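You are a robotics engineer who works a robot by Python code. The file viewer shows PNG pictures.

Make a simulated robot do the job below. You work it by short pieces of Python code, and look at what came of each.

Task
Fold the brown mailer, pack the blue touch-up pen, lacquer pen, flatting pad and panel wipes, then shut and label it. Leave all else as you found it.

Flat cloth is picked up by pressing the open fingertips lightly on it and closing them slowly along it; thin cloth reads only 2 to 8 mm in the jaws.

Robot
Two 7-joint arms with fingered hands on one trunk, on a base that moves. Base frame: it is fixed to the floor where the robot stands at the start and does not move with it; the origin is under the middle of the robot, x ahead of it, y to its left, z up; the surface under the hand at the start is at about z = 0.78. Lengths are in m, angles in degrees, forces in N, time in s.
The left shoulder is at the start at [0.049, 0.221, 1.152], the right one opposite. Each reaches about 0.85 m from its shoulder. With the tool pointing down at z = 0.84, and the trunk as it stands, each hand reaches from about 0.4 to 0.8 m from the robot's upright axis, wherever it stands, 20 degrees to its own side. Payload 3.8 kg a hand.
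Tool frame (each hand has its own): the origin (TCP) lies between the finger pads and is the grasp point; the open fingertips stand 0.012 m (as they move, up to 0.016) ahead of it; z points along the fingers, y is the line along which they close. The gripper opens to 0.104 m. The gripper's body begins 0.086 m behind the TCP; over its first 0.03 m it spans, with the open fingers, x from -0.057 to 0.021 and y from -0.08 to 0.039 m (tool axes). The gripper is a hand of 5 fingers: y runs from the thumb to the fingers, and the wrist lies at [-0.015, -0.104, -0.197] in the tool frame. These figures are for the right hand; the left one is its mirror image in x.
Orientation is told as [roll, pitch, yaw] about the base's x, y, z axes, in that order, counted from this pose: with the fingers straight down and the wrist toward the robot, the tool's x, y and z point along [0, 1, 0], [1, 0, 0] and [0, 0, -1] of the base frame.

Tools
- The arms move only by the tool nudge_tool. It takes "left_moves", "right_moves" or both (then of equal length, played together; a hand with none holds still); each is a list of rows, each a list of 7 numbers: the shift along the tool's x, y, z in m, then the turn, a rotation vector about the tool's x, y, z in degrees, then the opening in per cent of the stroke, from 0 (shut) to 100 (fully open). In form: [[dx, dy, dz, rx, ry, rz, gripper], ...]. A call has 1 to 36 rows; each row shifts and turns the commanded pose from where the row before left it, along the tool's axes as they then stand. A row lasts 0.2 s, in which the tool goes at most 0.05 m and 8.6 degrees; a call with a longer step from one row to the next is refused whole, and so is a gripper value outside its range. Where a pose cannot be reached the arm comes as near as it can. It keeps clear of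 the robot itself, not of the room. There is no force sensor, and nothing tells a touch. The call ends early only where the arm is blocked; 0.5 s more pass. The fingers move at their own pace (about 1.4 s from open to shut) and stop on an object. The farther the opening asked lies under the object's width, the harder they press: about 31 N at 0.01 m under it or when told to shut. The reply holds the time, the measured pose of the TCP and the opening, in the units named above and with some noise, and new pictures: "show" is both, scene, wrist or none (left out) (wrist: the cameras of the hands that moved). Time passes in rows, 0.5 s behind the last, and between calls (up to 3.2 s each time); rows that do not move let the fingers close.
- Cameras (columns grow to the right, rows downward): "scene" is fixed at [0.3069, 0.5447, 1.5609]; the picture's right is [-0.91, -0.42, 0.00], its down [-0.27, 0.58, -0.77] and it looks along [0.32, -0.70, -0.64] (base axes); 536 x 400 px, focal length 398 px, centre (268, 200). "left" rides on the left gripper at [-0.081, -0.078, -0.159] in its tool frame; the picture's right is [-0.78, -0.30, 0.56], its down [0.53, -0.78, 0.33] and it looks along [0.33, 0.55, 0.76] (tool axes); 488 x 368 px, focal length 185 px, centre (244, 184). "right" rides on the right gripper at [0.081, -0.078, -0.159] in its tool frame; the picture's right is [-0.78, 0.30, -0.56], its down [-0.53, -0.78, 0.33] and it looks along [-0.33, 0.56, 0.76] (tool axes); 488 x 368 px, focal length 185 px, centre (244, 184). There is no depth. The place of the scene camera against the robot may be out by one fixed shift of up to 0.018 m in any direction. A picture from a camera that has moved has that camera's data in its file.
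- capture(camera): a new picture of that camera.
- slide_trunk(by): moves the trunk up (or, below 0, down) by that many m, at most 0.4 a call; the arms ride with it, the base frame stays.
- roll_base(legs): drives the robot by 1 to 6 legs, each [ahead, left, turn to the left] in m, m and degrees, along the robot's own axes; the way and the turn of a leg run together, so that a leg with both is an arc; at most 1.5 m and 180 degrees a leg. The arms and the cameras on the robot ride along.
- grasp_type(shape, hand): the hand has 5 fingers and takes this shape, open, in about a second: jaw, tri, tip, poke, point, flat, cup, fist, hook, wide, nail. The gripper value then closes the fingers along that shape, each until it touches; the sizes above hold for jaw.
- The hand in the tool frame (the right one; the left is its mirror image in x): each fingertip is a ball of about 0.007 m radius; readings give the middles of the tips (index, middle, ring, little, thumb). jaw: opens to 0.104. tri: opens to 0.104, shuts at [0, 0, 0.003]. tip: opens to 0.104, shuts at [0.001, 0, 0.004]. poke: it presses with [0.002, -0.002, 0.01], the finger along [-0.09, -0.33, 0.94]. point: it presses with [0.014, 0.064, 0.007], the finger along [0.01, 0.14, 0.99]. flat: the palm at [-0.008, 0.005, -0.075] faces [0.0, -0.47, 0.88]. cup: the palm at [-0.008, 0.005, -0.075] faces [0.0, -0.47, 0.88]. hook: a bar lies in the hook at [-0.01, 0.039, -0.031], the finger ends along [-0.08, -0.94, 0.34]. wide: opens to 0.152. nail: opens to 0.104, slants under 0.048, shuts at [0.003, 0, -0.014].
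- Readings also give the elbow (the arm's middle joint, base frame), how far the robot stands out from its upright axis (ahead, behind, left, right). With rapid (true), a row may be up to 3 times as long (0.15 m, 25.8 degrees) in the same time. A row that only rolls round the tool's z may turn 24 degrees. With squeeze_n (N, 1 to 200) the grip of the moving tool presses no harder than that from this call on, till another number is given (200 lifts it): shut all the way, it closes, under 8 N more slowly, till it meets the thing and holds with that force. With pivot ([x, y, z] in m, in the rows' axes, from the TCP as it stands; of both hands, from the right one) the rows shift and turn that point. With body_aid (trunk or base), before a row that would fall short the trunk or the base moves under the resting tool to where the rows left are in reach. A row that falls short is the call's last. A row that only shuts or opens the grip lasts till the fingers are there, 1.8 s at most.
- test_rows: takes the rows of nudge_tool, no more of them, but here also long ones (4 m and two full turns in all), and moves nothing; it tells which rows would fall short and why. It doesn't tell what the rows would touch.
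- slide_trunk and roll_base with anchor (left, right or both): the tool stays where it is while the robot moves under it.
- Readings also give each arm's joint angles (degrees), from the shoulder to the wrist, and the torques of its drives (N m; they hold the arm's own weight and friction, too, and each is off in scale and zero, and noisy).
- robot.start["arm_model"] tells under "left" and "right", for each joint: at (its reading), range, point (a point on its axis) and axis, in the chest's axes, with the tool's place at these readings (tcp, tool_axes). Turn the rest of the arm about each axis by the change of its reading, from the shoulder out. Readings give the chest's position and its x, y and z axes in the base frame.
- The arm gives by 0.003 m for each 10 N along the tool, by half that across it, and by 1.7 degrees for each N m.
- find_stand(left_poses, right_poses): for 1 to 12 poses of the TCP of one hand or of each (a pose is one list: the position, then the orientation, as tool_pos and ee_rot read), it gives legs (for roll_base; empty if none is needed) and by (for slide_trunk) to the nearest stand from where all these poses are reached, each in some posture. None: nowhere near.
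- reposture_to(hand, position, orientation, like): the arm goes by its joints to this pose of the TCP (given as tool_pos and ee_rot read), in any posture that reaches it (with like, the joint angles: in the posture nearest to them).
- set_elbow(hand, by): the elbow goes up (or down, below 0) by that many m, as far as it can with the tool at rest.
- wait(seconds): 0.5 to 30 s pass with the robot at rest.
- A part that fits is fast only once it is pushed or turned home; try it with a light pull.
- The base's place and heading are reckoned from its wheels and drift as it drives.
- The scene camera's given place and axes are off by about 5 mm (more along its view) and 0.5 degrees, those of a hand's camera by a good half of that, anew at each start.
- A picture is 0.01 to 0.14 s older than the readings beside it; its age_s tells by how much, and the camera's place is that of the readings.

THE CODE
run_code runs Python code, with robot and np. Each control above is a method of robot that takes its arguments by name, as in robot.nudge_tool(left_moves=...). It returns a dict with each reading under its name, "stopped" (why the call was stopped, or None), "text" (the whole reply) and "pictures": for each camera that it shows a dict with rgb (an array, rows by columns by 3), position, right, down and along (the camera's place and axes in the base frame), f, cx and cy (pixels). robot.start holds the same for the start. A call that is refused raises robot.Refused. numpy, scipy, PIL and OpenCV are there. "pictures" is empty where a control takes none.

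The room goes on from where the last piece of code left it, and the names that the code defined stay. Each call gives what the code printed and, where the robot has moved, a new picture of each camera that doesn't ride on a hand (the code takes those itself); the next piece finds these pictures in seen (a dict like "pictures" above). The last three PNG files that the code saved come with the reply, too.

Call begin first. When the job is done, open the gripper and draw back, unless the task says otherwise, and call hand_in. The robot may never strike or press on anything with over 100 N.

Request:
begin()

```text
The code runs in /workdir/runs/start0.
time: 0.0
left_tool_pos: [0.4896, -0.0889, 1.0875]
left_ee_rot: [0.0, 0.0, 0.1]
left_gripper_width: 0.1038
left_shape: jaw
left_fingertips: [[-0.0064, 0.0588, 0.0029], [0.011, 0.0587, 0.0046], [0.0275, 0.0597, 0.0001], [0.0437, 0.0571, -0.019], [-0.0003, -0.0591, 0.0025]]
left_joint angles: [84.8, 0.1, -55.0, 94.4, 35.7, -115.2, 64.5]
left_joint torques: [13.97, 0.0, 5.03, -1.54, -0.26, 0.32, -0.24]
left_elbow: [0.3393, 0.1991, 1.1008]
right_tool_pos: [0.4023, -0.4652, 0.9298]
right_ee_rot: [0.0, 0.0, 0.0]
right_gripper_width: 0.1037
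right_shape: jaw
right_fingertips: [[0.0055, 0.0582, 0.0028], [-0.0111, 0.0585, 0.0042], [-0.0279, 0.0592, 0.0008], [-0.0437, 0.0571, -0.0182], [0.0, -0.0588, 0.0017]]
right_joint angles: [0.3, 146.7, -40.5, 120.7, 54.8, 11.1, 75.8]
right_joint torques: [6.17, 8.13, 2.58, -4.19, -0.01, 0.29, 0.16]
right_elbow: [0.1032, -0.3992, 1.3787]
trunk travel left (down, up): [-0.229, 0.227]
robot x, y, heading: [-0.0001, -0.001, 0.1]
stands out: [0.565, 0.316, 0.302, 0.528]
chest position: [0.0092, -0.0006, 1.1572]
chest axes: [[0.9907, 0.0, -0.136], [0.0, 1.0, 0.0001], [0.136, -0.0001, 0.9907]]
at 0 s; pictures: scene
```

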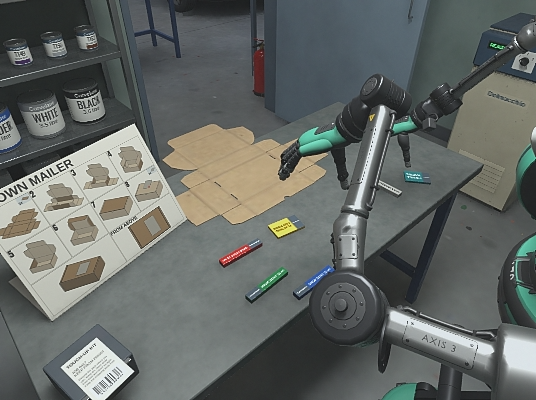

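```python
from PIL import Image
import json,os
print(robot.start.keys())
print(robot.start['arm_model'])
print([m for m in dir(robot) if not m.startswith('_')])
def save(p,name,s=2):
    im=Image.fromarray(p['rgb']); im=im.resize((im.width*s,im.height*s),Image.LANCZOS); im.save(name)
P={}
for c in ['scene','left','right']:
    r=robot.capture(camera=c)
    P[c]=r['pictures'][c]
    save(P[c],c+'.png',3 if c=='scene' else 2)
    print({k:v for k,v in P[c].items() if k!='rgb'})
print(r['text'])
print(os.popen('date').read())
```

```text
dict_keys(['stopped', 'text', 'time', 'left_tool_pos', 'left_ee_rot', 'left_gripper_width', 'left_shape', 'left_fingertips', 'left_joint angles', 'left_joint torques', 'left_elbow', 'right_tool_pos', 'right_ee_rot', 'right_gripper_width', 'right_shape', 'right_fingertips', 'right_joint angles', 'right_joint torques', 'right_elbow', 'trunk travel left (down, up)', 'robot x, y, heading', 'stands out', 'chest position', 'chest axes', 'pictures', 'arm_model'])
{'left': {'at': [84.81, 0.13, -55.05, 94.39, 35.68, -115.17, 64.55], 'range': [[-66.0, 170.0], [-23.0, 147.0], [-147.0, 147.0], [2.0, 144.0], [-164.0, 164.0], [-115.0, 115.0], [-172.0, 172.0]], 'point': [[0.0397, 0.1522, 0.0002], [0.0397, 0.2212, 0.0002], [0.127, 0.2214, -0.0077], [0.3321, 0.1976, -0.0092], [0.3592, 0.1101, 0.0498], [0.3541, -0.0722, 0.1782], [0.3928, -0.0722, 0.1392]], 'axis': [[0.0, -1.0, 0.0001], [0.0901, 0.0001, 0.9959], [-0.9959, -0.0022, 0.0901], [-0.0726, -0.573, -0.8164], [0.0229, 0.8173, -0.5757], [-0.6406, -0.4301, -0.6361], [-0.7044, -0.0006, 0.7098]], 'slides': [False, False, False, False, False, False, False], 'tcp': [0.4843, -0.0871, -0.0031], 'tool_axes': [[-0.0007, 1.0, 0.0001], [0.9908, 0.0007, 0.1354], [0.1354, 0.0002, -0.9908]]}, 'right': {'at': [0.28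, 146.68, -40.45, 120.67, 54.82, 11.07, 75.78], 'range': [[-66.0, 170.0], [-23.0, 147.0], [-147.0, 147.0], [2.0, 144.0], [-164.0, 164.0], [-115.0, 115.0], [-172.0, 172.0]], 'point': [[0.0397, -0.1519, 0.0002], [0.0397, -0.221, 0.0003], [0.0393, -0.2691, 0.0735], [0.061, -0.3974, 0.2339], [0.1415, -0.4391, 0.1732], [0.2883, -0.4806, 0.0106], [0.3271, -0.4806, -0.0284]], 'axis': [[0.0, -1.0, 0.0001], [-1.0, 0.0, -0.0051], [-0.0043, -0.5493, 0.8356], [0.6467, 0.6359, 0.4213], [0.6583, -0.1862, -0.7294], [0.6876, -0.2458, 0.6833], [0.7049, -0.0001, -0.7093]], 'slides': [False, False, False, False, False, False, False], 'tcp': [0.4186, -0.4657, -0.1706], 'tool_axes': [[0.0002, 1.0, 0.0], [0.9907, -0.0002, 0.136], [0.136, -0.0001, -0.9907]]}}
['Refused', 'start']
{'position': array([0.3069, 0.5447, 1.5609]), 'right': array([-0.9087, -0.4175,  0.    ]), 'down': array([-0.2655,  0.5779, -0.7717]), 'along': array([ 0.3222, -0.7012, -0.636 ]), 'f': 398.5, 'cx': 268.0, 'cy': 200.0, 'age_s': 0.076}
{'position': array([ 0.4114, -0.1678,  1.2458]), 'right': array([-0.2949, -0.7763, -0.5571]), 'down': array([-0.7776,  0.5338, -0.3324]), 'along': array([ 0.5554,  0.3353, -0.761 ]), 'f': 184.9, 'cx': 244.0, 'cy': 184.0, 'age_s': 0.043}
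{'position': array([ 0.324 , -0.384 ,  1.0888]), 'right': array([ 0.2965, -0.7765,  0.556 ]), 'down': array([-0.7765, -0.5349, -0.3329]), 'along': array([ 0.556 , -0.3331, -0.7616]), 'f': 184.9, 'cx': 244.0, 'cy': 184.0, 'age_s': 0.022}
taken
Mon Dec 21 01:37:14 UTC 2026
at 0 s; pictures: scene.png, left.png, right.png
```

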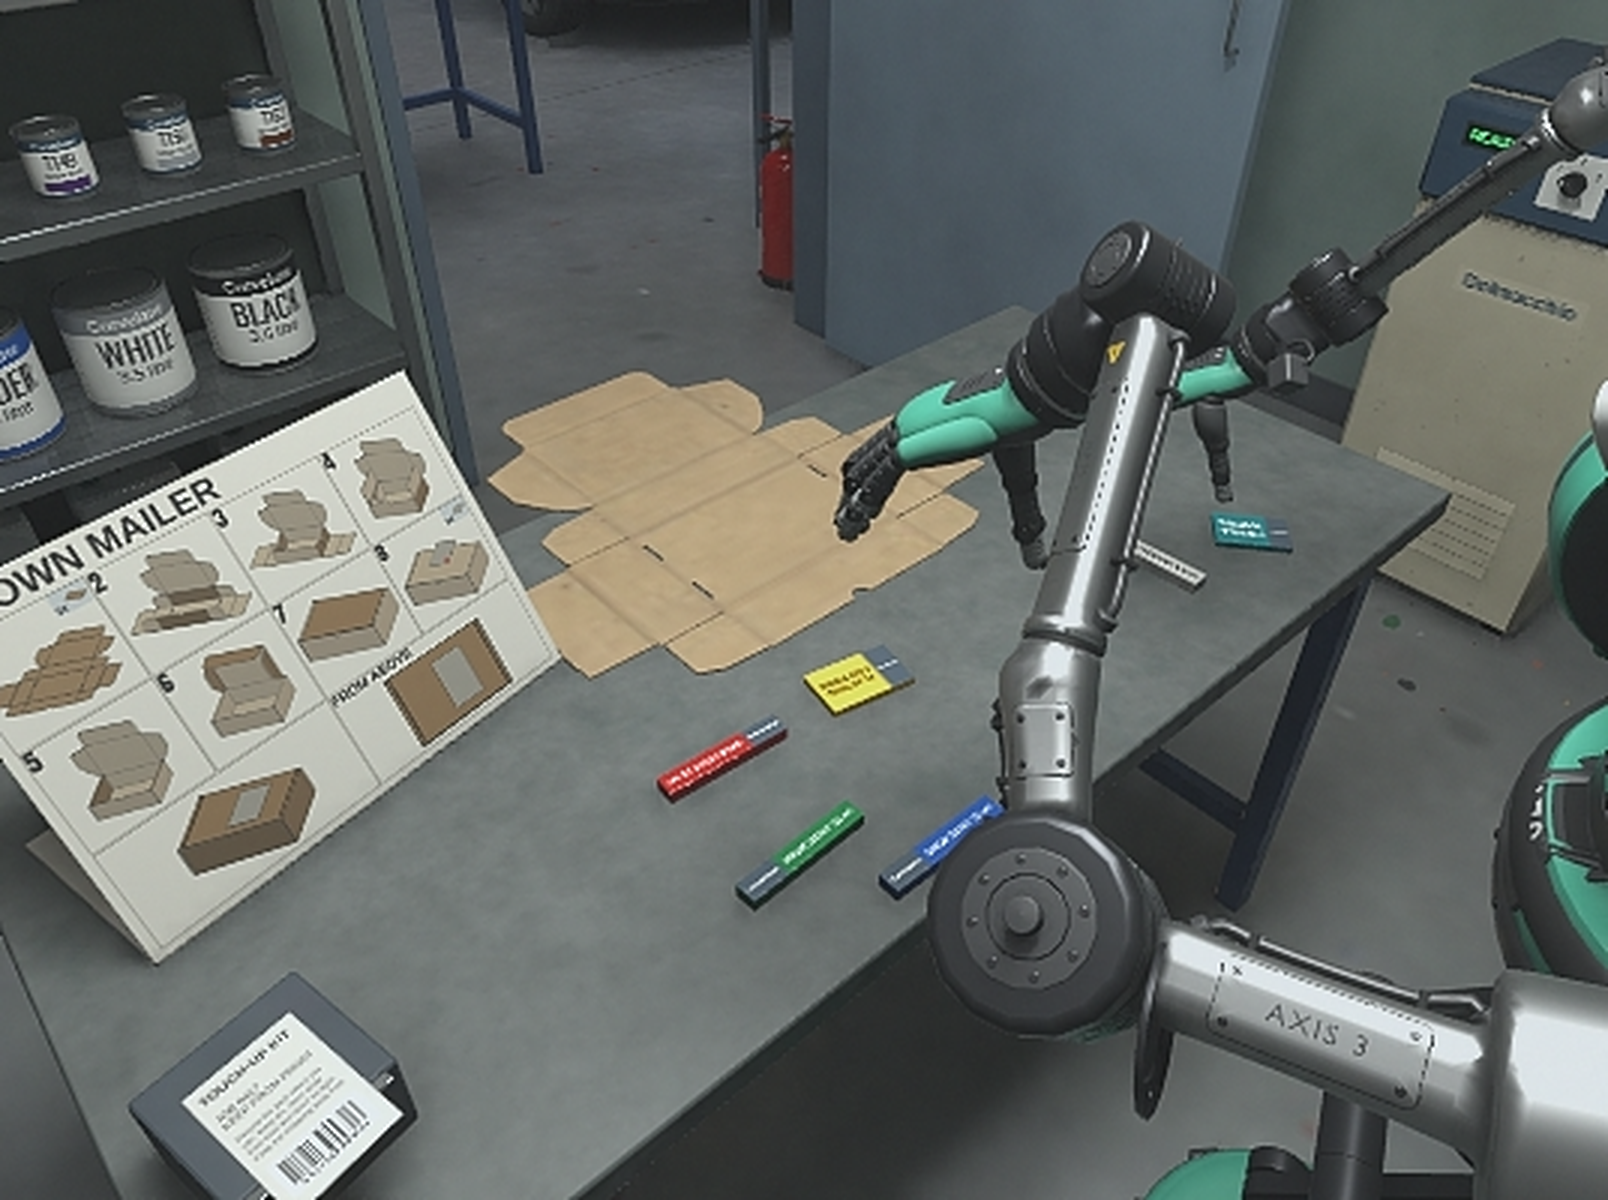

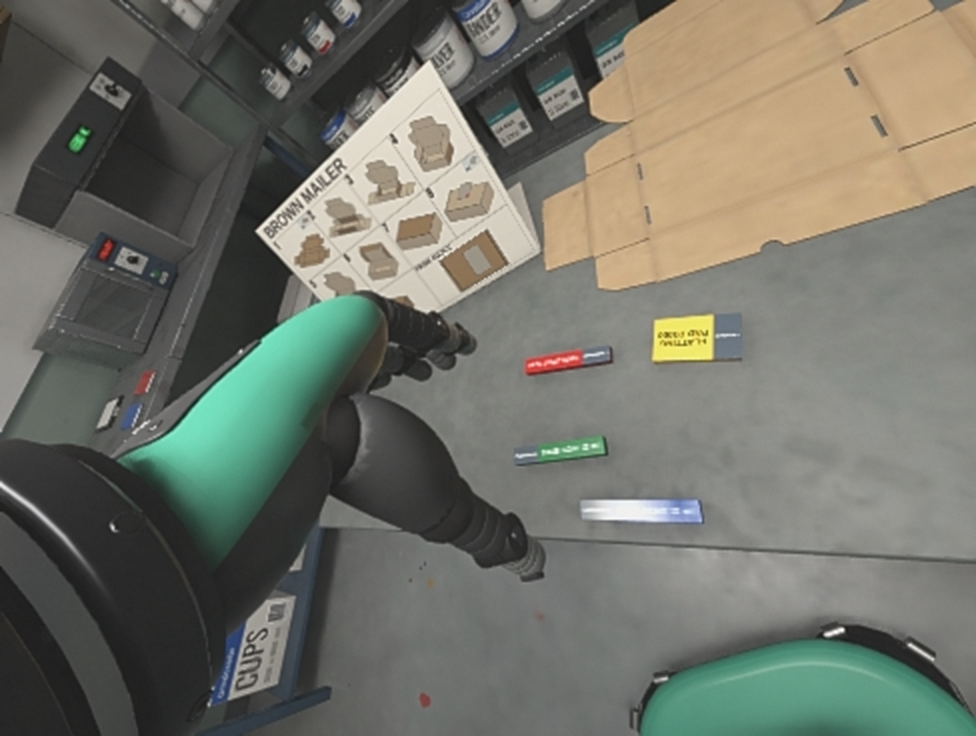

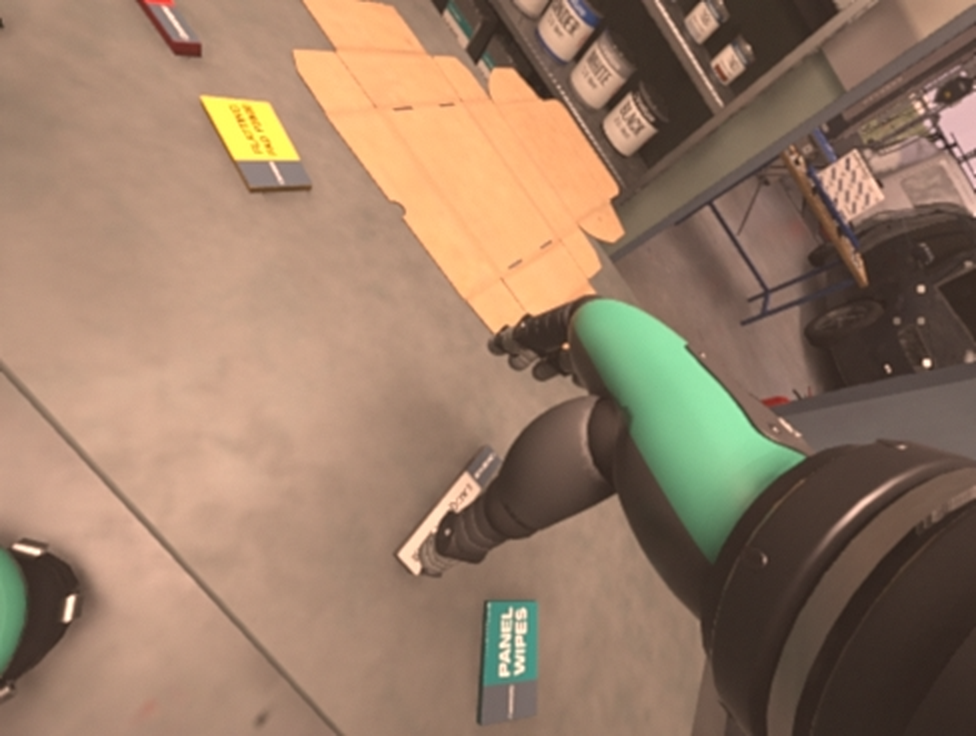

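```python
lib = r'''
import numpy as np, cv2, pickle, os
from PIL import Image, ImageDraw
from scipy.spatial.transform import Rotation as Rot
R0=np.array([[0,1,0],[1,0,0],[0,0,-1.]]).T
def e2R(e): return Rot.from_euler('xyz',e,degrees=True).as_matrix()@R0
def R2e(R): return Rot.from_matrix(R@R0.T).as_euler('xyz',degrees=True)
def rv(v): return Rot.from_rotvec(np.radians(np.array(v,float))).as_matrix()
def unit(v):
    v=np.array(v,float); return v/np.linalg.norm(v)
def proj(p,X):
    X=np.array(X,float); d=X-p['position']
    z=d@p['along']
    return np.stack([p['cx']+p['f']*(d@p['right'])/z, p['cy']+p['f']*(d@p['down'])/z],-1)
def ray(p,u,v):
    return unit(p['along']+(u-p['cx'])/p['f']*p['right']+(v-p['cy'])/p['f']*p['down'])
def onz(p,u,v,z):
    d=ray(p,u,v); return p['position']+d*(z-p['position'][2])/d[2]
def onplane(p,u,v,P0,n):
    d=ray(p,u,v); n=np.array(n,float); return p['position']+d*((np.array(P0)-p['position'])@n)/(d@n)
def tri(obs):
    A=np.zeros((3,3));b=np.zeros(3)
    for p,u,v in obs:
        d=ray(p,u,v); M=np.eye(3)-np.outer(d,d); A+=M; b+=M@p['position']
    X=np.linalg.solve(A,b)
    return X,[np.round(proj(p,X)-[u,v],1) for p,u,v in obs]
def save(p,name,s=2,crop=None):
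    im=Image.fromarray(p['rgb'])
    if crop: im=im.crop(crop)
    im=im.resize((int(im.width*s),int(im.height*s)),Image.LANCZOS); im.save(name); return im
def rect(p,O,U,V,w,h):
    jj,ii=np.meshgrid(np.arange(w),np.arange(h))
    X=np.array(O)+jj[...,None]*np.array(U)+ii[...,None]*np.array(V)
    uv=proj(p,X).astype(np.float32)
    beh=((X-p['position'])@p['along'])<=0.01
    uv[beh]=-100
    return cv2.remap(p['rgb'],uv[...,0]-0.5,uv[...,1]-0.5,cv2.INTER_CUBIC)
def top(p,z,xr,yr,res=0.001,name=None,grid=0.05):
    # image: up = +x, left = +y
    w=int((yr[1]-yr[0])/res);h=int((xr[1]-xr[0])/res)
    im=rect(p,[xr[1],yr[1],z],[0,-res,0],[-res,0,0],w,h)
    im=Image.fromarray(im); d=ImageDraw.Draw(im,'RGBA')
    if grid:
        for x in np.arange(np.ceil(xr[0]/grid)*grid,xr[1],grid):
            r=(xr[1]-x)/res; d.line([(0,r),(w,r)],fill=(0,255,255,70)); d.text((2,r),'%.2f'%x,fill=(255,255,0,255))
        for y in np.arange(np.ceil(yr[0]/grid)*grid,yr[1],grid):
            c=(yr[1]-y)/res; d.line([(c,0),(c,h)],fill=(0,255,255,70)); d.text((c+2,2),'%.2f'%y,fill=(255,255,0,255))
    if name: im.save(name)
    return im
'''
open('lib.py','w').write(lib); exec(lib)
np.set_printoptions(precision=4,suppress=True,linewidth=160)
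P0=dict(P)
for c in P: top(P[c],0.78,(0.2,1.1),(-0.8,0.7),0.001,'t_'+c+'.png')
```

```text
at 0 s; pictures: t_scene.png, t_left.png, t_right.png
```

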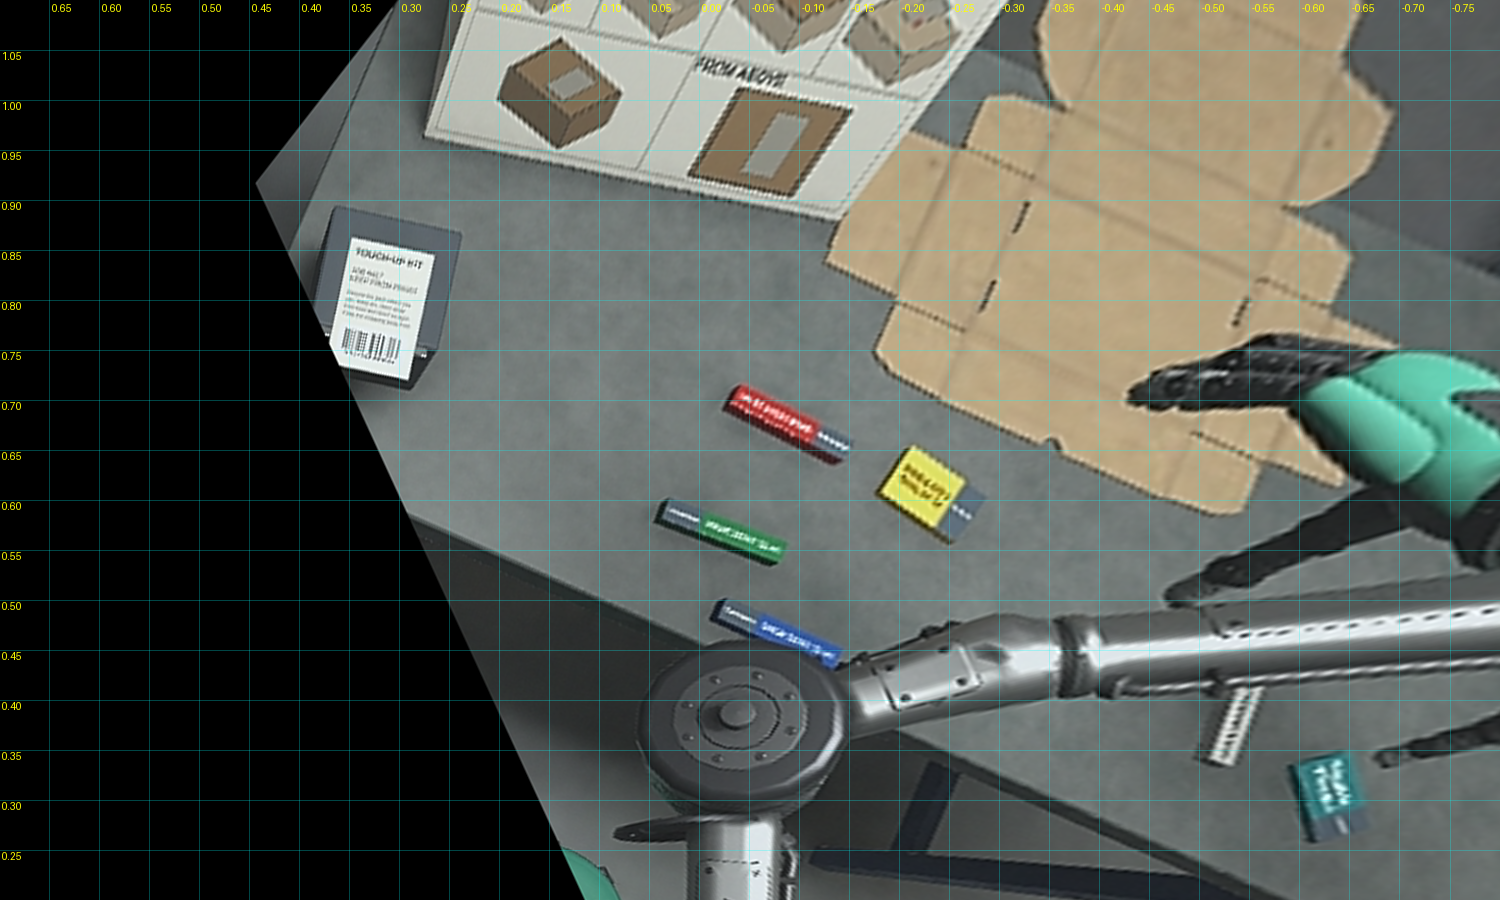

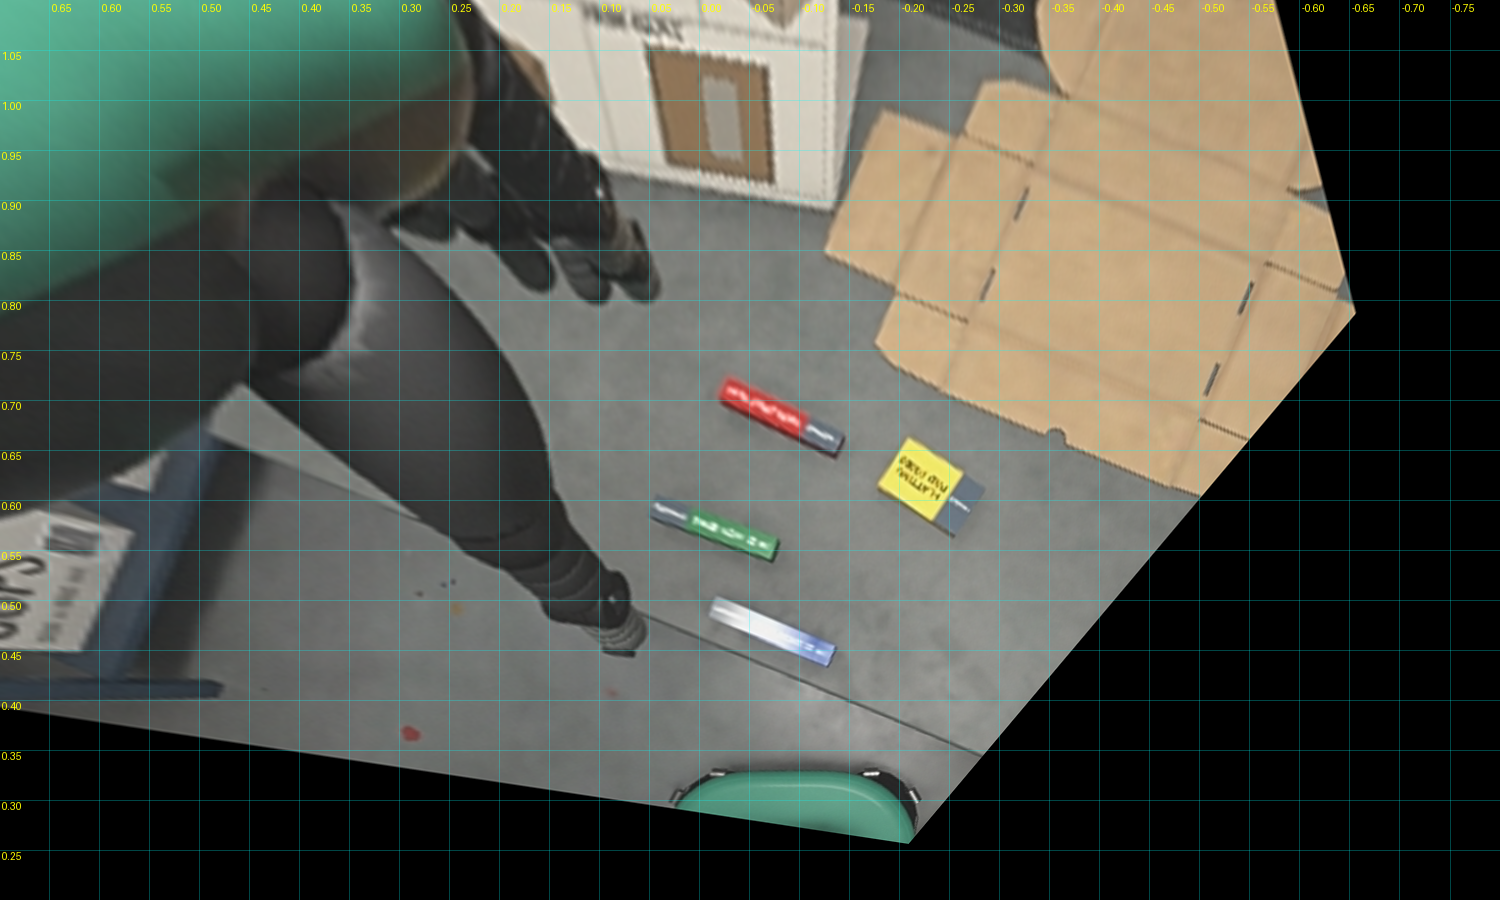

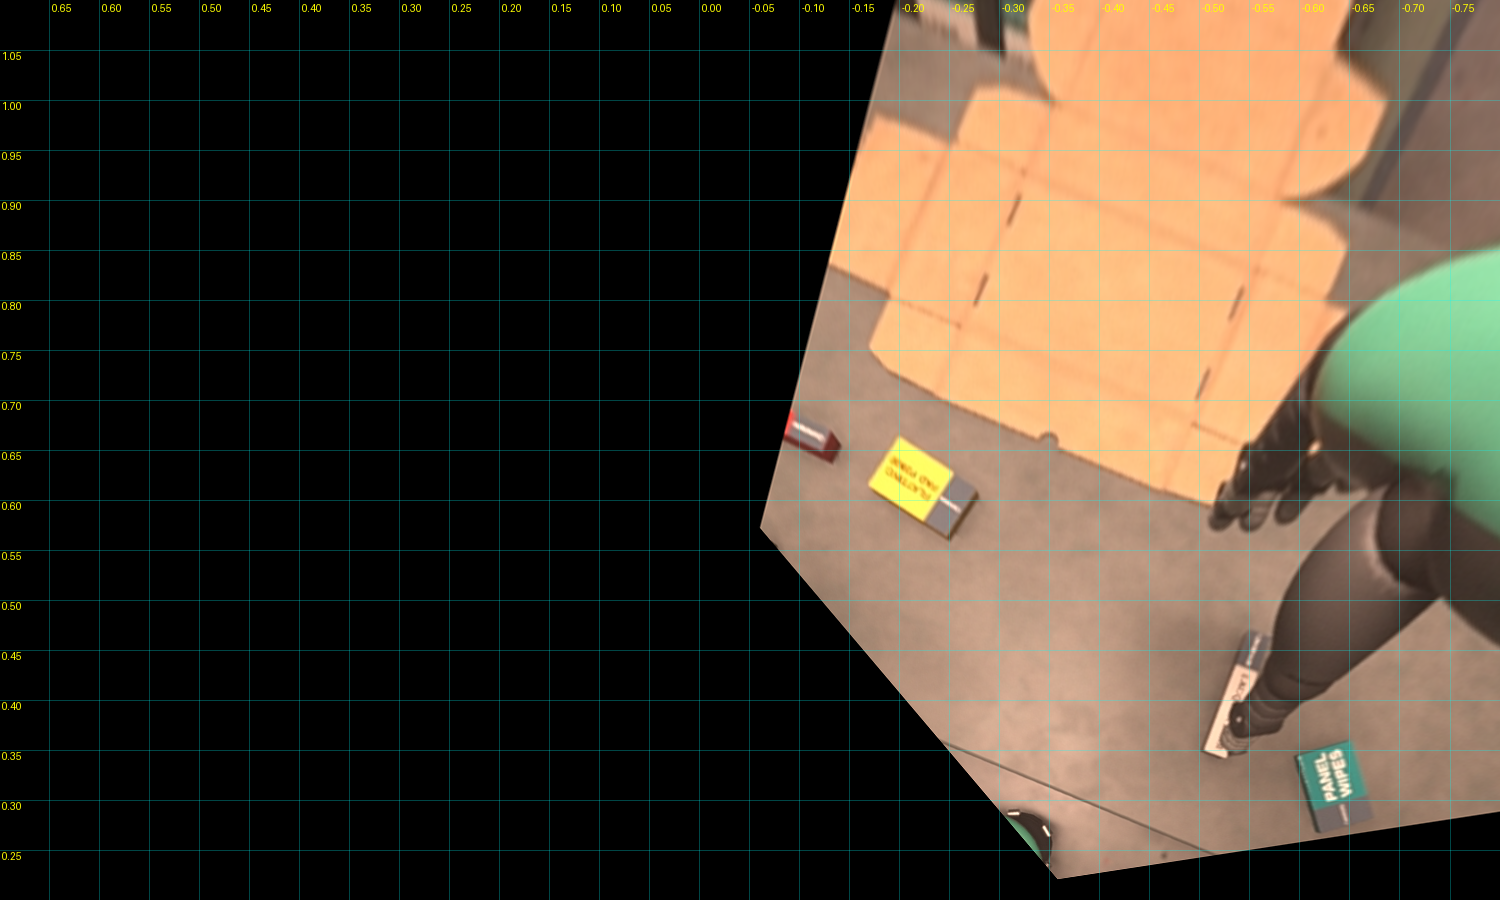

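```python
lib2 = r'''
AM=robot.start['arm_model']
S={'r':robot.start}
CMD={}
GR={'left':100.,'right':100.}
def upd(r):
    if 'left_tool_pos' in r: S['r']=r
    return r
def meas(h):
    r=S['r']; return np.array(r[h+'_tool_pos']),e2R(r[h+'_ee_rot'])
def sync(h=None):
    for k in (['left','right'] if h is None else [h]): CMD[k]=meas(k)
def chest():
    r=S['r']; return np.array(r['chest position']),np.array(r['chest axes']).T
def fk(h,q,ch=None,full=False):
    m=AM[h]; R=np.eye(3); t=np.zeros(3); pts=[]; axs=[]
    for i in range(7):
        a=np.array(m['axis'][i]); a=a/np.linalg.norm(a); p=np.array(m['point'][i])
        pts.append(R@p+t); axs.append(R@a)
        Ri=rv(a*(q[i]-m['at'][i])); ti=p-Ri@p
        t=R@ti+t; R=R@Ri
    cp,cR=ch if ch is not None else chest()
    P=cR@(R@np.array(m['tcp'])+t)+cp; RR=cR@R@np.array(m['tool_axes']).T
    if full: return P,RR,np.array(pts)@cR.T+cp,np.array(axs)@cR.T
    return P,RR
def ik(h,P,R,q0,ch=None,it=60,margin=3):
    q=np.array(q0,float); rg=np.array(AM[h]['range']); lo=rg[:,0]+margin; hi=rg[:,1]-margin
    q=np.clip(q,lo,hi)
    for k in range(it):
        p,r,pts,axs=fk(h,q,ch,True)
        e=np.r_[P-p,0.3*Rot.from_matrix(R@r.T).as_rotvec()]
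        if np.linalg.norm(e)<3e-4: break
        J=np.r_[np.cross(axs,p-pts).T,0.3*axs.T]
        act=np.ones(7,bool)
        for _ in range(3):
            Ja=J*act
            dq=Ja.T@np.linalg.solve(Ja@Ja.T+1e-4*np.eye(6),e)
            bad=((q<=lo+1e-6)&(dq<0))|((q>=hi-1e-6)&(dq>0))
            if not bad.any(): break
            act&=~bad
        dq=np.degrees(dq); dq*=min(1,20/max(np.abs(dq).max(),1e-9))
        q=np.clip(q+dq,lo,hi)
    return q,np.linalg.norm(e)
def iks(h,P,R,n=30,ch=None,seed=0):
    rg=np.array(AM[h]['range']); rs=np.random.RandomState(seed); out=[]
    for i in range(n):
        q,e=ik(h,P,R,rs.uniform(rg[:,0],rg[:,1]) if i else S['r'][h+'_joint angles'],ch)
        if e<1e-3: out.append((np.min(np.minimum(q-rg[:,0],rg[:,1]-q)),q))
    out.sort(key=lambda x:-x[0]); return out
def interp(a,b,n):
    d=Rot.from_matrix(a[1].T@b[1]).as_rotvec()
    return [(a[0]+(b[0]-a[0])*k/n, a[1]@Rot.from_rotvec(d*k/n).as_matrix()) for k in range(1,n+1)]
def nsteps(a,b,v,w):
    return max(1,int(np.ceil(max(np.linalg.norm(b[0]-a[0])/v,np.degrees(Rot.from_matrix(a[1].T@b[1]).magnitude())/w)-1e-6)))
def torows(start,poses,grips):
    rows=[];p,R=start
    for (p2,R2),g in zip(poses,grips):
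        rows.append([float(x) for x in np.r_[R.T@(p2-p),np.degrees(Rot.from_matrix(R.T@R2).as_rotvec()),g]]); p,R=p2,R2
    return rows
def status(h=None):
    r=S['r']
    for k in (['left','right'] if h is None else [h]):
        p,R=meas(k)
        print(k,'pos',p,'rot',r[k+'_ee_rot'],'w',r[k+'_gripper_width'],'err',np.round((p-CMD[k][0])*1000,1),'%.1fdeg'%np.degrees(Rot.from_matrix(R.T@CMD[k][1]).magnitude()),'q',r[k+'_joint angles'])
def plan(ways,v=0.04,w=7):
    # ways: {hand:[(pos,R,grip),...]} same number of way points
    hs=list(ways); n=len(ways[hs[0]]); cur={h:CMD[h] for h in hs}; g={h:GR[h] for h in hs}
    poses={h:[] for h in hs}; grips={h:[] for h in hs}
    for i in range(n):
        tg={}
        for h in hs:
            wp=ways[h][i]
            tg[h]=(cur[h][0] if wp[0] is None else np.array(wp[0],float), cur[h][1] if (len(wp)<2 or wp[1] is None) else wp[1])
        k=max(nsteps(cur[h],tg[h],v,w) for h in hs)
        for h in hs:
            wp=ways[h][i]; g2=g[h] if (len(wp)<3 or wp[2] is None) else wp[2]
            poses[h]+=interp(cur[h],tg[h],k); grips[h]+=list(np.linspace(g[h],g2,k+1)[1:]); g[h]=g2; cur[h]=tg[h]
    return poses,grips
def run(ways,v=0.04,w=7,quiet=False,**kw):
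    poses,grips=plan(ways,v,w); hs=list(ways); N=len(poses[hs[0]])
    for s in range(0,N,36):
        a={h+'_moves':torows(CMD[h],poses[h][s:s+36],grips[h][s:s+36]) for h in hs}
        r=upd(robot.nudge_tool(**a,**kw))
        for h in hs: CMD[h]=poses[h][s:s+36][-1]; GR[h]=float(grips[h][s:s+36][-1])
        if r['stopped']:
            print('STOPPED:',r['stopped']); print(r['text'].split('time:')[0][:600])
            for h in hs: status(h); sync(h)
            return False
    if not quiet:
        for h in hs: status(h)
    return True
def go(h,p=None,R=None,g=None,**kw): return run({h:[(p,R,g)]},**kw)
def test(ways,v=0.04,w=7):
    hs=list(ways); a={}
    for h in hs:
        cur=CMD[h];ps=[]
        for wp in ways[h]:
            cur=(cur[0] if wp[0] is None else np.array(wp[0],float), cur[1] if (len(wp)<2 or wp[1] is None) else wp[1]); ps.append(cur)
        a[h+'_moves']=torows(CMD[h],ps,[GR[h]]*len(ps))
    r=robot.test_rows(**a); return r['text']
PICS=[]
def cap(c,name=None,s=2):
    p=robot.capture(camera=c)['pictures'][c]; PICS.append((c,p))
    if name: save(p,name,s)
    return p
def shape(h,s):
    r=upd(robot.grasp_type(shape=s,hand=h)); GR[h]=100.; return r
def repo(h,p,R,like=None):
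    kw={} if like is None else {'like':[float(x) for x in like]}
    r=upd(robot.reposture_to(hand=h,position=[float(x) for x in p],orientation=[float(x) for x in R2e(R)],**kw))
    CMD[h]=(np.array(p,float),R)
    if r['stopped']: print('STOPPED',r['stopped']); sync(h)
    status(h); return r
CAMP={'left':np.array([-0.081,-0.078,-0.159]),'right':np.array([0.081,-0.078,-0.159])}
CAMR={}
for h_ in ['left','right']:
    p_,R_=np.array(robot.start[h_+'_tool_pos']),e2R(robot.start[h_+'_ee_rot'])
    CAMR[h_]=R_.T@np.array([P0[h_]['right'],P0[h_]['down'],P0[h_]['along']]).T
    CAMP[h_]=R_.T@(P0[h_]['position']-p_)
'''
open('lib2.py','w').write(lib2); exec(lib2)
sync()
for h in ['left','right']:
    p,R=fk(h,S['r'][h+'_joint angles']); print(p,R2e(R),meas(h)[0]); print(CAMP[h],CAMR[h])
    print(fk(h,S['r'][h+'_joint angles'],full=True)[2])
# board corners
s=P0['scene'];l=P0['left']
print(tri([(s,403/3,371/3),(l,433/2,61/2)]))
print(tri([(s,561/3,660/3),(l,541/2,252/2)]))
print(onz(s,155/3,962/3,0.78))
```

```text
[ 0.4883 -0.0878  1.0884] [ 0.0103  0.0683 -0.022 ] [ 0.4896 -0.0889  1.0875]
[-0.0788 -0.0783 -0.1583] [[-0.7758  0.5352  0.3343]
 [-0.2963 -0.7767  0.556 ]
 [ 0.5571  0.3324  0.761 ]]
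[[ 0.0486  0.1516  1.152 ]
 [ 0.0486  0.2206  1.152 ]
 [ 0.134   0.2208  1.1323]
 [ 0.3369  0.1969  1.1029]
 [ 0.3718  0.1094  1.1578]
 [ 0.3841 -0.0728  1.2858]
 [ 0.4171 -0.0728  1.2419]]
[ 0.4004 -0.4663  0.9312] [ 0.0219  0.0229 -0.023 ] [ 0.4023 -0.4652  0.9298]
[ 0.0812 -0.0783 -0.159 ] [[-0.7765 -0.5349 -0.3331]
 [ 0.2965 -0.7765  0.556 ]
 [-0.556   0.3329  0.7616]]
[[ 0.0486 -0.1525  1.152 ]
 [ 0.0486 -0.2216  1.1521]
 [ 0.0581 -0.2697  1.2247]
 [ 0.1014 -0.398   1.3807]
 [ 0.1728 -0.4397  1.3095]
 [ 0.296  -0.4813  1.1284]
 [ 0.3291 -0.4812  1.0845]]
(array([ 1.0215, -0.1637,  1.0475]), [array([-0.1, -0.4]), array([0.1, 0.5])])
(array([ 0.8775, -0.1319,  0.7872]), [array([-0.7, -1.1]), array([0.4, 1.1])])
[0.967  0.2757 0.78  ]
at 0 s; pictures: none, as the robot has not moved
```

```python
lib3=r'''
def campose(h,C,T,uv=(244,184),roll=0):
    d=unit(np.array(T)-np.array(C)); 
    up=np.array([0,0,1.]) if abs(d[2])<0.98 else np.array([1.,0,0])
    r=unit(np.cross(d,up)); dn=np.cross(d,r); A=np.array([r,dn,d]).T@rv([0,0,roll])
    c=unit([(uv[0]-244)/184.9,(uv[1]-184)/184.9,1])
    B=Rot.align_vectors([[0,0,1]],[c])[0].as_matrix()
    R=A@B@CAMR[h].T
    R=Rot.from_matrix(R).as_matrix()
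    return np.array(C)-R@CAMP[h],R
'''
open('lib3.py','w').write(lib3); exec(lib3)
A=np.array([0.967,0.2757,0.78]);B=np.array([0.8775,-0.1319,0.782]);Ctop=np.array([1.0215,-0.1637,1.0475])
bu=unit(B-A); bv=unit(Ctop-B); bn=np.cross(bu,bv); bc=(A+B)/2+(Ctop-B)/2
print(bc,bn)
for dist in [0.3,0.27]:
  for roll in [-60,-30,0,30,60]:
    p,R=campose('left',bc+bn*dist,bc,(300,130),roll)
    o=iks('left',p,R,10)
    print(dist,roll,p,R2e(R),(p-bc)@bn,len(o),o[0] if o else None)
```

```text
[0.9943 0.056  0.9138] [-0.8533  0.1898  0.4856]
0.3 -60 [0.8309 0.0424 0.905 ] [-67.0232  23.5492  43.7457] 0.1325863701934112 0 None
0.3 -30 [0.8351 0.091  0.8935] [-50.1434   3.1112  32.9017] 0.13258637019341127 0 None
0.3 0 [0.8517 0.137  0.9047] [-29.28   -12.8507  16.2675] 0.13258637019341118 0 None
0.3 30 [0.8762 0.168  0.9355] [ -3.2233 -20.8782  -6.258 ] 0.13258637019341127 0 None
0.3 60 [0.9019 0.1757 0.9778] [ 24.41   -18.1643 -30.4825] 0.13258637019341118 0 None
0.27 -60 [0.8565 0.0367 0.8904] [-67.0232  23.5492  43.7457] 0.10258705306099339 0 None
0.27 -30 [0.8607 0.0853 0.8789] [-50.1434   3.1112  32.9017] 0.10258705306099337 0 None
0.27 0 [0.8773 0.1313 0.8901] [-29.28   -12.8507  16.2675] 0.10258705306099336 0 None
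0.27 30 [0.9018 0.1623 0.921 ] [ -3.2233 -20.8782  -6.258 ] 0.10258705306099335 0 None
0.27 60 [0.9275 0.17   0.9632] [ 24.41   -18.1643 -30.4825] 0.10258705306099343 0 None
at 0 s; pictures: none, as the robot has not moved
```

```python
go('right',[0.40,-0.42,1.02])
for p in [[0.5,0.2,1.05],[0.45,0.25,1.05]]:
    o=iks('left',np.array(p),e2R([0,0,0]),20)
    for x in o[:6]: print(p,np.round(x[0]),np.round(x[1]),fk('left',x[1],full=True)[2][3])
print(test({'left':[([0.5,0.2,1.05],)]}))
```

```text
right pos [ 0.3967 -0.4204  1.0219] rot [-0.1, 0.0, 0.0] w 0.1036 err [-3.3 -0.4  1.9] 0.1deg q [22.6, 147.0, -35.0, 127.0, -37.4, 19.0, 170.3]
[0.5, 0.2, 1.05] 20.0 [-46. 118.  66. 121.  77. -70.  61.] [0.1839 0.467  1.2387]
[0.5, 0.2, 1.05] 17.0 [ 70.  54. -41. 121.  57. -98.  49.] [0.2253 0.4456 1.085 ]
[0.5, 0.2, 1.05] 16.0 [  67.   52.  -38.  121. -125.   99. -132.] [0.2282 0.4398 1.0746]
[0.5, 0.2, 1.05] 12.0 [ 153.   56. -135.  121.  -97.   59. -117.] [0.1698 0.4508 1.2894]
[0.5, 0.2, 1.05] 11.0 [  62.   47.  -32.  121. -129.  104. -136.] [0.2342 0.4248 1.0515]
[0.5, 0.2, 1.05] 9.0 [-13. 138.  26. 121.  93. -45.  63.] [0.1513 0.4082 1.3542]
[0.45, 0.25, 1.05] 13.0 [ 145.   77. -121.  131. -102.   73. -126.] [0.1193 0.5007 1.2071]
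[0.45, 0.25, 1.05] 13.0 [  54.   66.  -24.  131. -116.   96. -134.] [0.1611 0.4833 1.084 ]
[0.45, 0.25, 1.05] 13.0 [ -0. 117.  20. 131.  87. -56.  57.] [0.0963 0.4756 1.2909]
[0.45, 0.25, 1.05] 13.0 [-44. 101.  69. 131.  77. -75.  54.] [0.1224 0.5018 1.1966]
[0.45, 0.25, 1.05] 13.0 [ 65.  72. -36. 131.  68. -90.  49.] [0.1494 0.4942 1.1154]
[0.45, 0.25, 1.05] 12.0 [  48.   57.  -15.  131. -122.  103. -138.] [0.1766 0.4624 1.0452]
every row is in reach
left fingertips at the last pose, as now bent (base frame): [[0.558, 0.196, 1.047], [0.559, 0.213, 1.046], [0.56, 0.23, 1.05], [0.557, 0.245, 1.069], [0.441, 0.202, 1.048]]
at 1 s; pictures: scene
```

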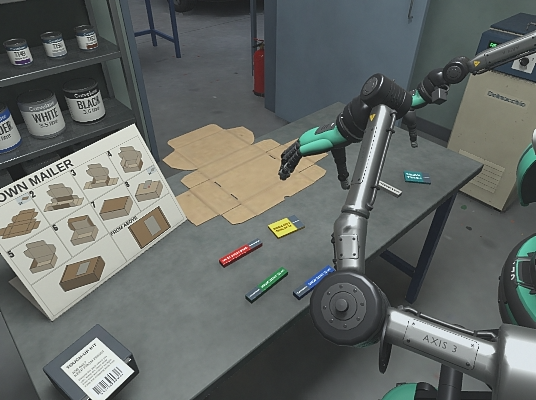

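```python
go('left',[0.52,0.25,1.05])
r=upd(robot.roll_base(legs=[[0,0,-22.5]])); print(r['text']); sync()
l=cap('left','left.png'); rr=cap('right','right.png')
```

```text
left pos [0.5195 0.2508 1.0511] rot [-0.1, 0.0, 0.1] w 0.1038 err [-0.5  0.8  1.1] 0.1deg q [81.2, 65.2, -54.7, 115.7, 65.6, -85.3, 44.8]
time: 5.2
left_tool_pos: [0.5764, 0.0338, 1.0493]
left_ee_rot: [0.0, 0.2, -22.3]
left_gripper_width: 0.1038
left_shape: jaw
left_fingertips: [[-0.0064, 0.0588, 0.0029], [0.011, 0.0587, 0.0046], [0.0275, 0.0597, 0.0001], [0.0437, 0.0571, -0.019], [-0.0003, -0.0591, 0.0025]]
left_joint angles: [81.2, 65.2, -54.8, 115.7, 65.4, -85.4, 44.8]
left_joint torques: [10.73, 3.89, 6.35, -3.0, -0.08, 0.61, -0.2]
left_elbow: [0.358, 0.3707, 1.1267]
right_tool_pos: [0.2092, -0.5394, 1.0216]
right_ee_rot: [-0.1, 0.0, -22.4]
right_gripper_width: 0.1036
right_shape: jaw
right_fingertips: [[0.0055, 0.0582, 0.0028], [-0.0111, 0.0585, 0.0042], [-0.0279, 0.0592, 0.0008], [-0.0437, 0.0571, -0.0182], [0.0, -0.0588, 0.0017]]
right_joint angles: [22.4, 146.8, -35.0, 126.9, -37.2, 18.9, 170.1]
right_joint torques: [3.55, 7.43, 5.06, -5.1, -0.09, -0.64, 0.18]
right_elbow: [-0.1376, -0.3694, 1.3872]
trunk travel left (down, up): [-0.23, 0.226]
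robot x, y, heading: [-0.0016, 0.0029, -22.2]
stands out: [0.596, 0.359, 0.552, 0.482]
chest position: [0.0079, -0.0037, 1.1585]
chest axes: [[0.9164, -0.3768, -0.1351], [0.3803, 0.9249, -0.0004], [0.1251, -0.051, 0.9908]]
at 5 s; pictures: scene, left.png, right.png
```

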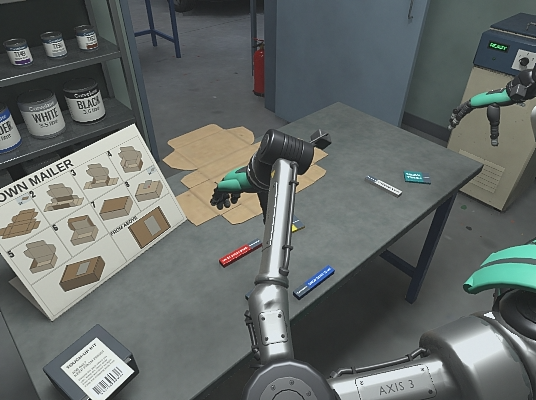

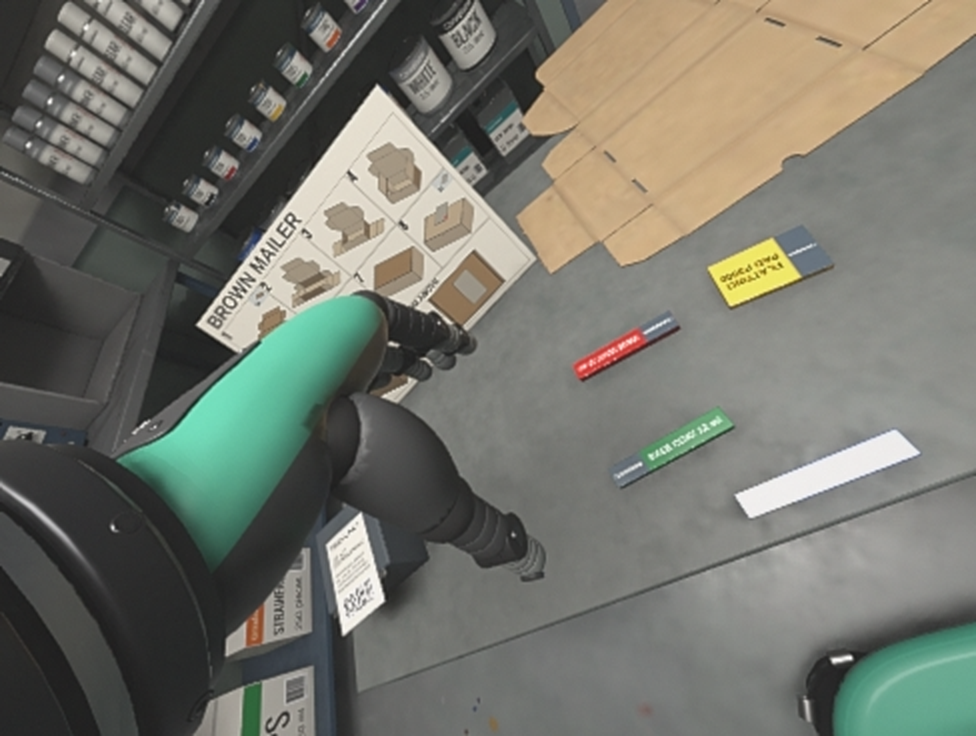

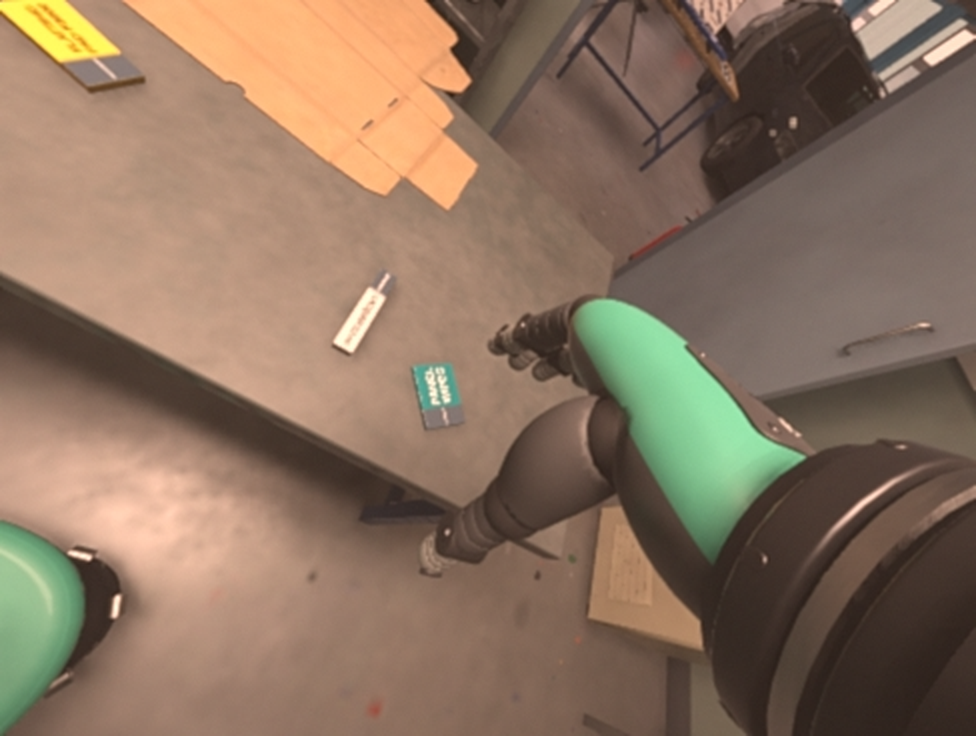

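```python
lib4=r'''
TW=rv([0,0,22.5])   # base -> table axes
def meas(h):
    r=S['r']; return TW@np.array(r[h+'_tool_pos']),TW@e2R(r[h+'_ee_rot'])
def chest():
    r=S['r']; return TW@np.array(r['chest position']),TW@np.array(r['chest axes']).T
def cvt(p):
    q=dict(p)
    for k in ['position','right','down','along']: q[k]=TW@np.array(p[k])
    return q
def cap(c,name=None,s=2):
    p=cvt(robot.capture(camera=c)['pictures'][c]); PICS.append((c,p))
    if name: save(p,name,s)
    return p
def status(h=None):
    r=S['r']
    for k in (['left','right'] if h is None else [h]):
        p,R=meas(k)
        print(k,'pos',p,'rot',np.round(R2e(R),1),'w',r[k+'_gripper_width'],'err',np.round((p-CMD[k][0])*1000,1),'%.1fdeg'%np.degrees(Rot.from_matrix(R.T@CMD[k][1]).magnitude()),'q',np.round(r[k+'_joint angles']).astype(int))
def repo(h,p,R,like=None):
    kw={} if like is None else {'like':[float(x) for x in like]}
    r=upd(robot.reposture_to(hand=h,position=[float(x) for x in TW.T@np.array(p)],orientation=[float(x) for x in R2e(TW.T@R)],**kw))
    CMD[h]=(np.array(p,float),R)
    if r['stopped']: print('STOPPED',r['stopped']); sync(h)
    status(h); return r
def basepos():
    x,y,t=S['r']['robot x, y, heading']; return np.r_[(TW@[x,y,0])[:2],t+22.5]
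def roll(legs,**kw):
    r=upd(robot.roll_base(legs=legs,**kw)); sync()
    print('base',basepos(),'stopped',r['stopped']); return r
def trunk(by,**kw):
    r=upd(robot.slide_trunk(by=by,**kw)); sync()
    print('chest',chest()[0],chest()[1][:,0],r['trunk travel left (down, up)'],'stopped',r['stopped']); return r
'''
open('lib4.py','w').write(lib4); exec(lib4); sync(); status()
P0={k:cvt(v) for k,v in P0.items()}
for yaw in [0,30,60,90]:
    R=e2R([0,0,yaw]); p=np.array([0.42,-0.4,1.0]); print(yaw,R@CAMR['right'][:,2], test({'right':[(p,R)]})[:200])
```

```text
left pos [0.5196 0.2518 1.0493] rot [-0.   0.2  0.2] w 0.1038 err [0. 0. 0.] 0.0deg q [ 81  65 -55 116  65 -85  45]
right pos [ 0.3997 -0.4183  1.0216] rot [-0.1  0.   0.1] w 0.1036 err [0. 0. 0.] 0.0deg q [ 22 147 -35 127 -37  19 170]
0 [ 0.556  -0.3331 -0.7616] every row is in reach
right fingertips at the last pose, as now bent (base frame): [[0.29, -0.547, 0.997], [0.285, -0.563, 0.996], [0.278, -0.579, 1.0], [0.271, -0.592, 1.019], [0.18, -0.508, 0.998]]
30 [ 0.6481 -0.0105 -0.7616] every row is in reach
right fingertips at the last pose, as now bent (base frame): [[0.291, -0.517, 0.997], [0.294, -0.533, 0.996], [0.296, -0.55, 1.0], [0.296, -0.565, 1.019], [0.176, -0.538, 0.998]]
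60 [ 0.5665  0.315  -0.7616] every row is in reach
right fingertips at the last pose, as now bent (base frame): [[0.277, -0.49, 0.997], [0.288, -0.503, 0.996], [0.298, -0.516, 1.0], [0.306, -0.53, 1.019], [0.188, -0.566, 0.998]]
90 [ 0.3331  0.556  -0.7616] every row is in reach
right fingertips at the last pose, as now bent (base frame): [[0.251, -0.474, 0.997], [0.267, -0.48, 0.996], [0.283, -0.486, 1.0], [0.296, -0.494, 1.019], [0.212, -0.585, 0.998]]
at 5 s; pictures: scene
```

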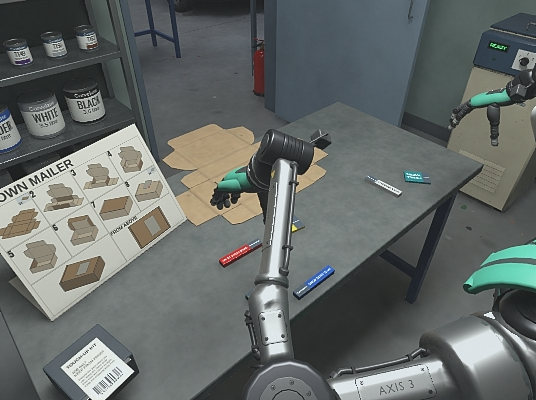

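```python
go('right',[0.42,-0.38,1.02],e2R([0,0,90]))
rr=cap('right','right.png')
```

```text
right pos [ 0.4188 -0.3795  1.0204] rot [-0.2  0.  90.1] w 0.1036 err [-1.2  0.5  0.4] 0.2deg q [-10 107  15  93 -37  82  93]
at 8 s; pictures: scene, right.png
```

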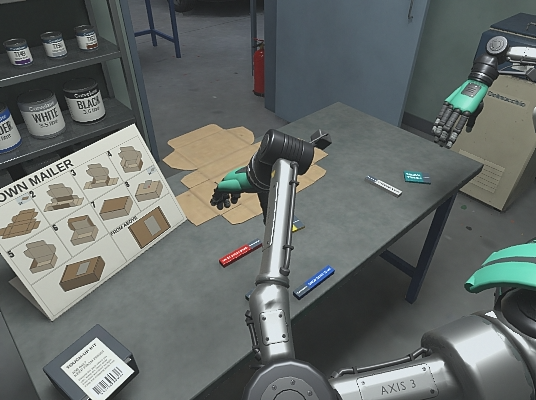

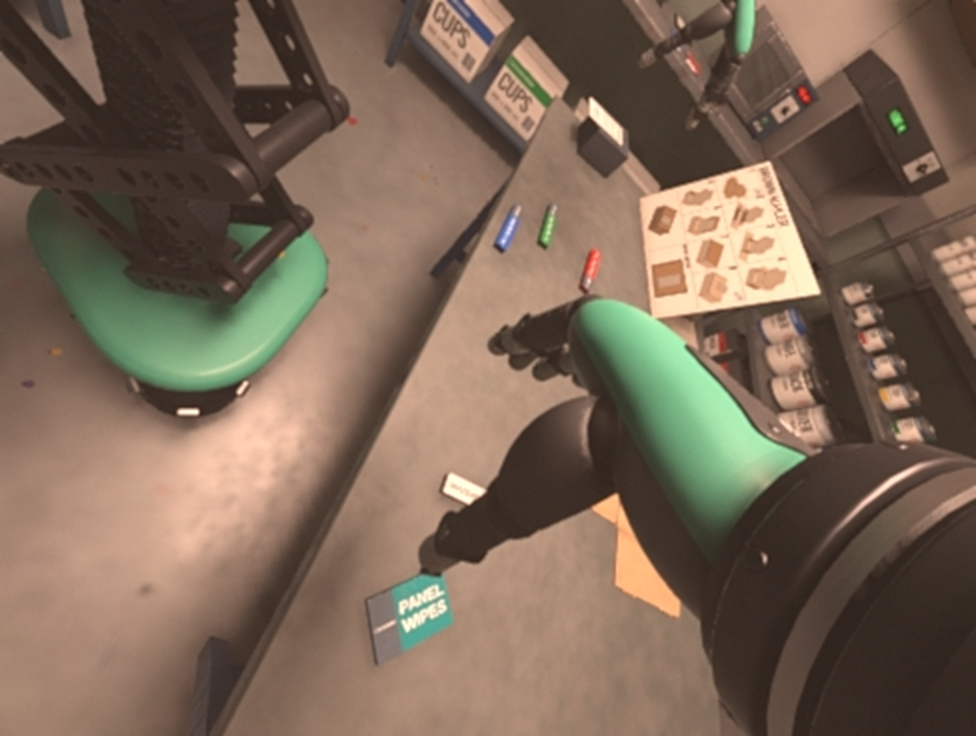

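```python
print(onplane(rr,243/2,180/2,[0,-0.1,0],[0,1,0]),onplane(rr,338/2,100/2,[0,0.1,0],[0,1,0]))
rA=rr
go('right',[0.40,-0.25,1.05],e2R([25,15,100]))
rr=cap('right','right.png')
```

```text
[ 0.1224 -0.1     0.7215] [0.1301 0.1    0.7616]
right pos [ 0.3998 -0.2503  1.0508] rot [ 24.9  14.9 100.1] w 0.1036 err [-0.2 -0.3  0.8] 0.2deg q [-28 138  30  94 -24  88 112]
at 10 s; pictures: scene, right.png
```

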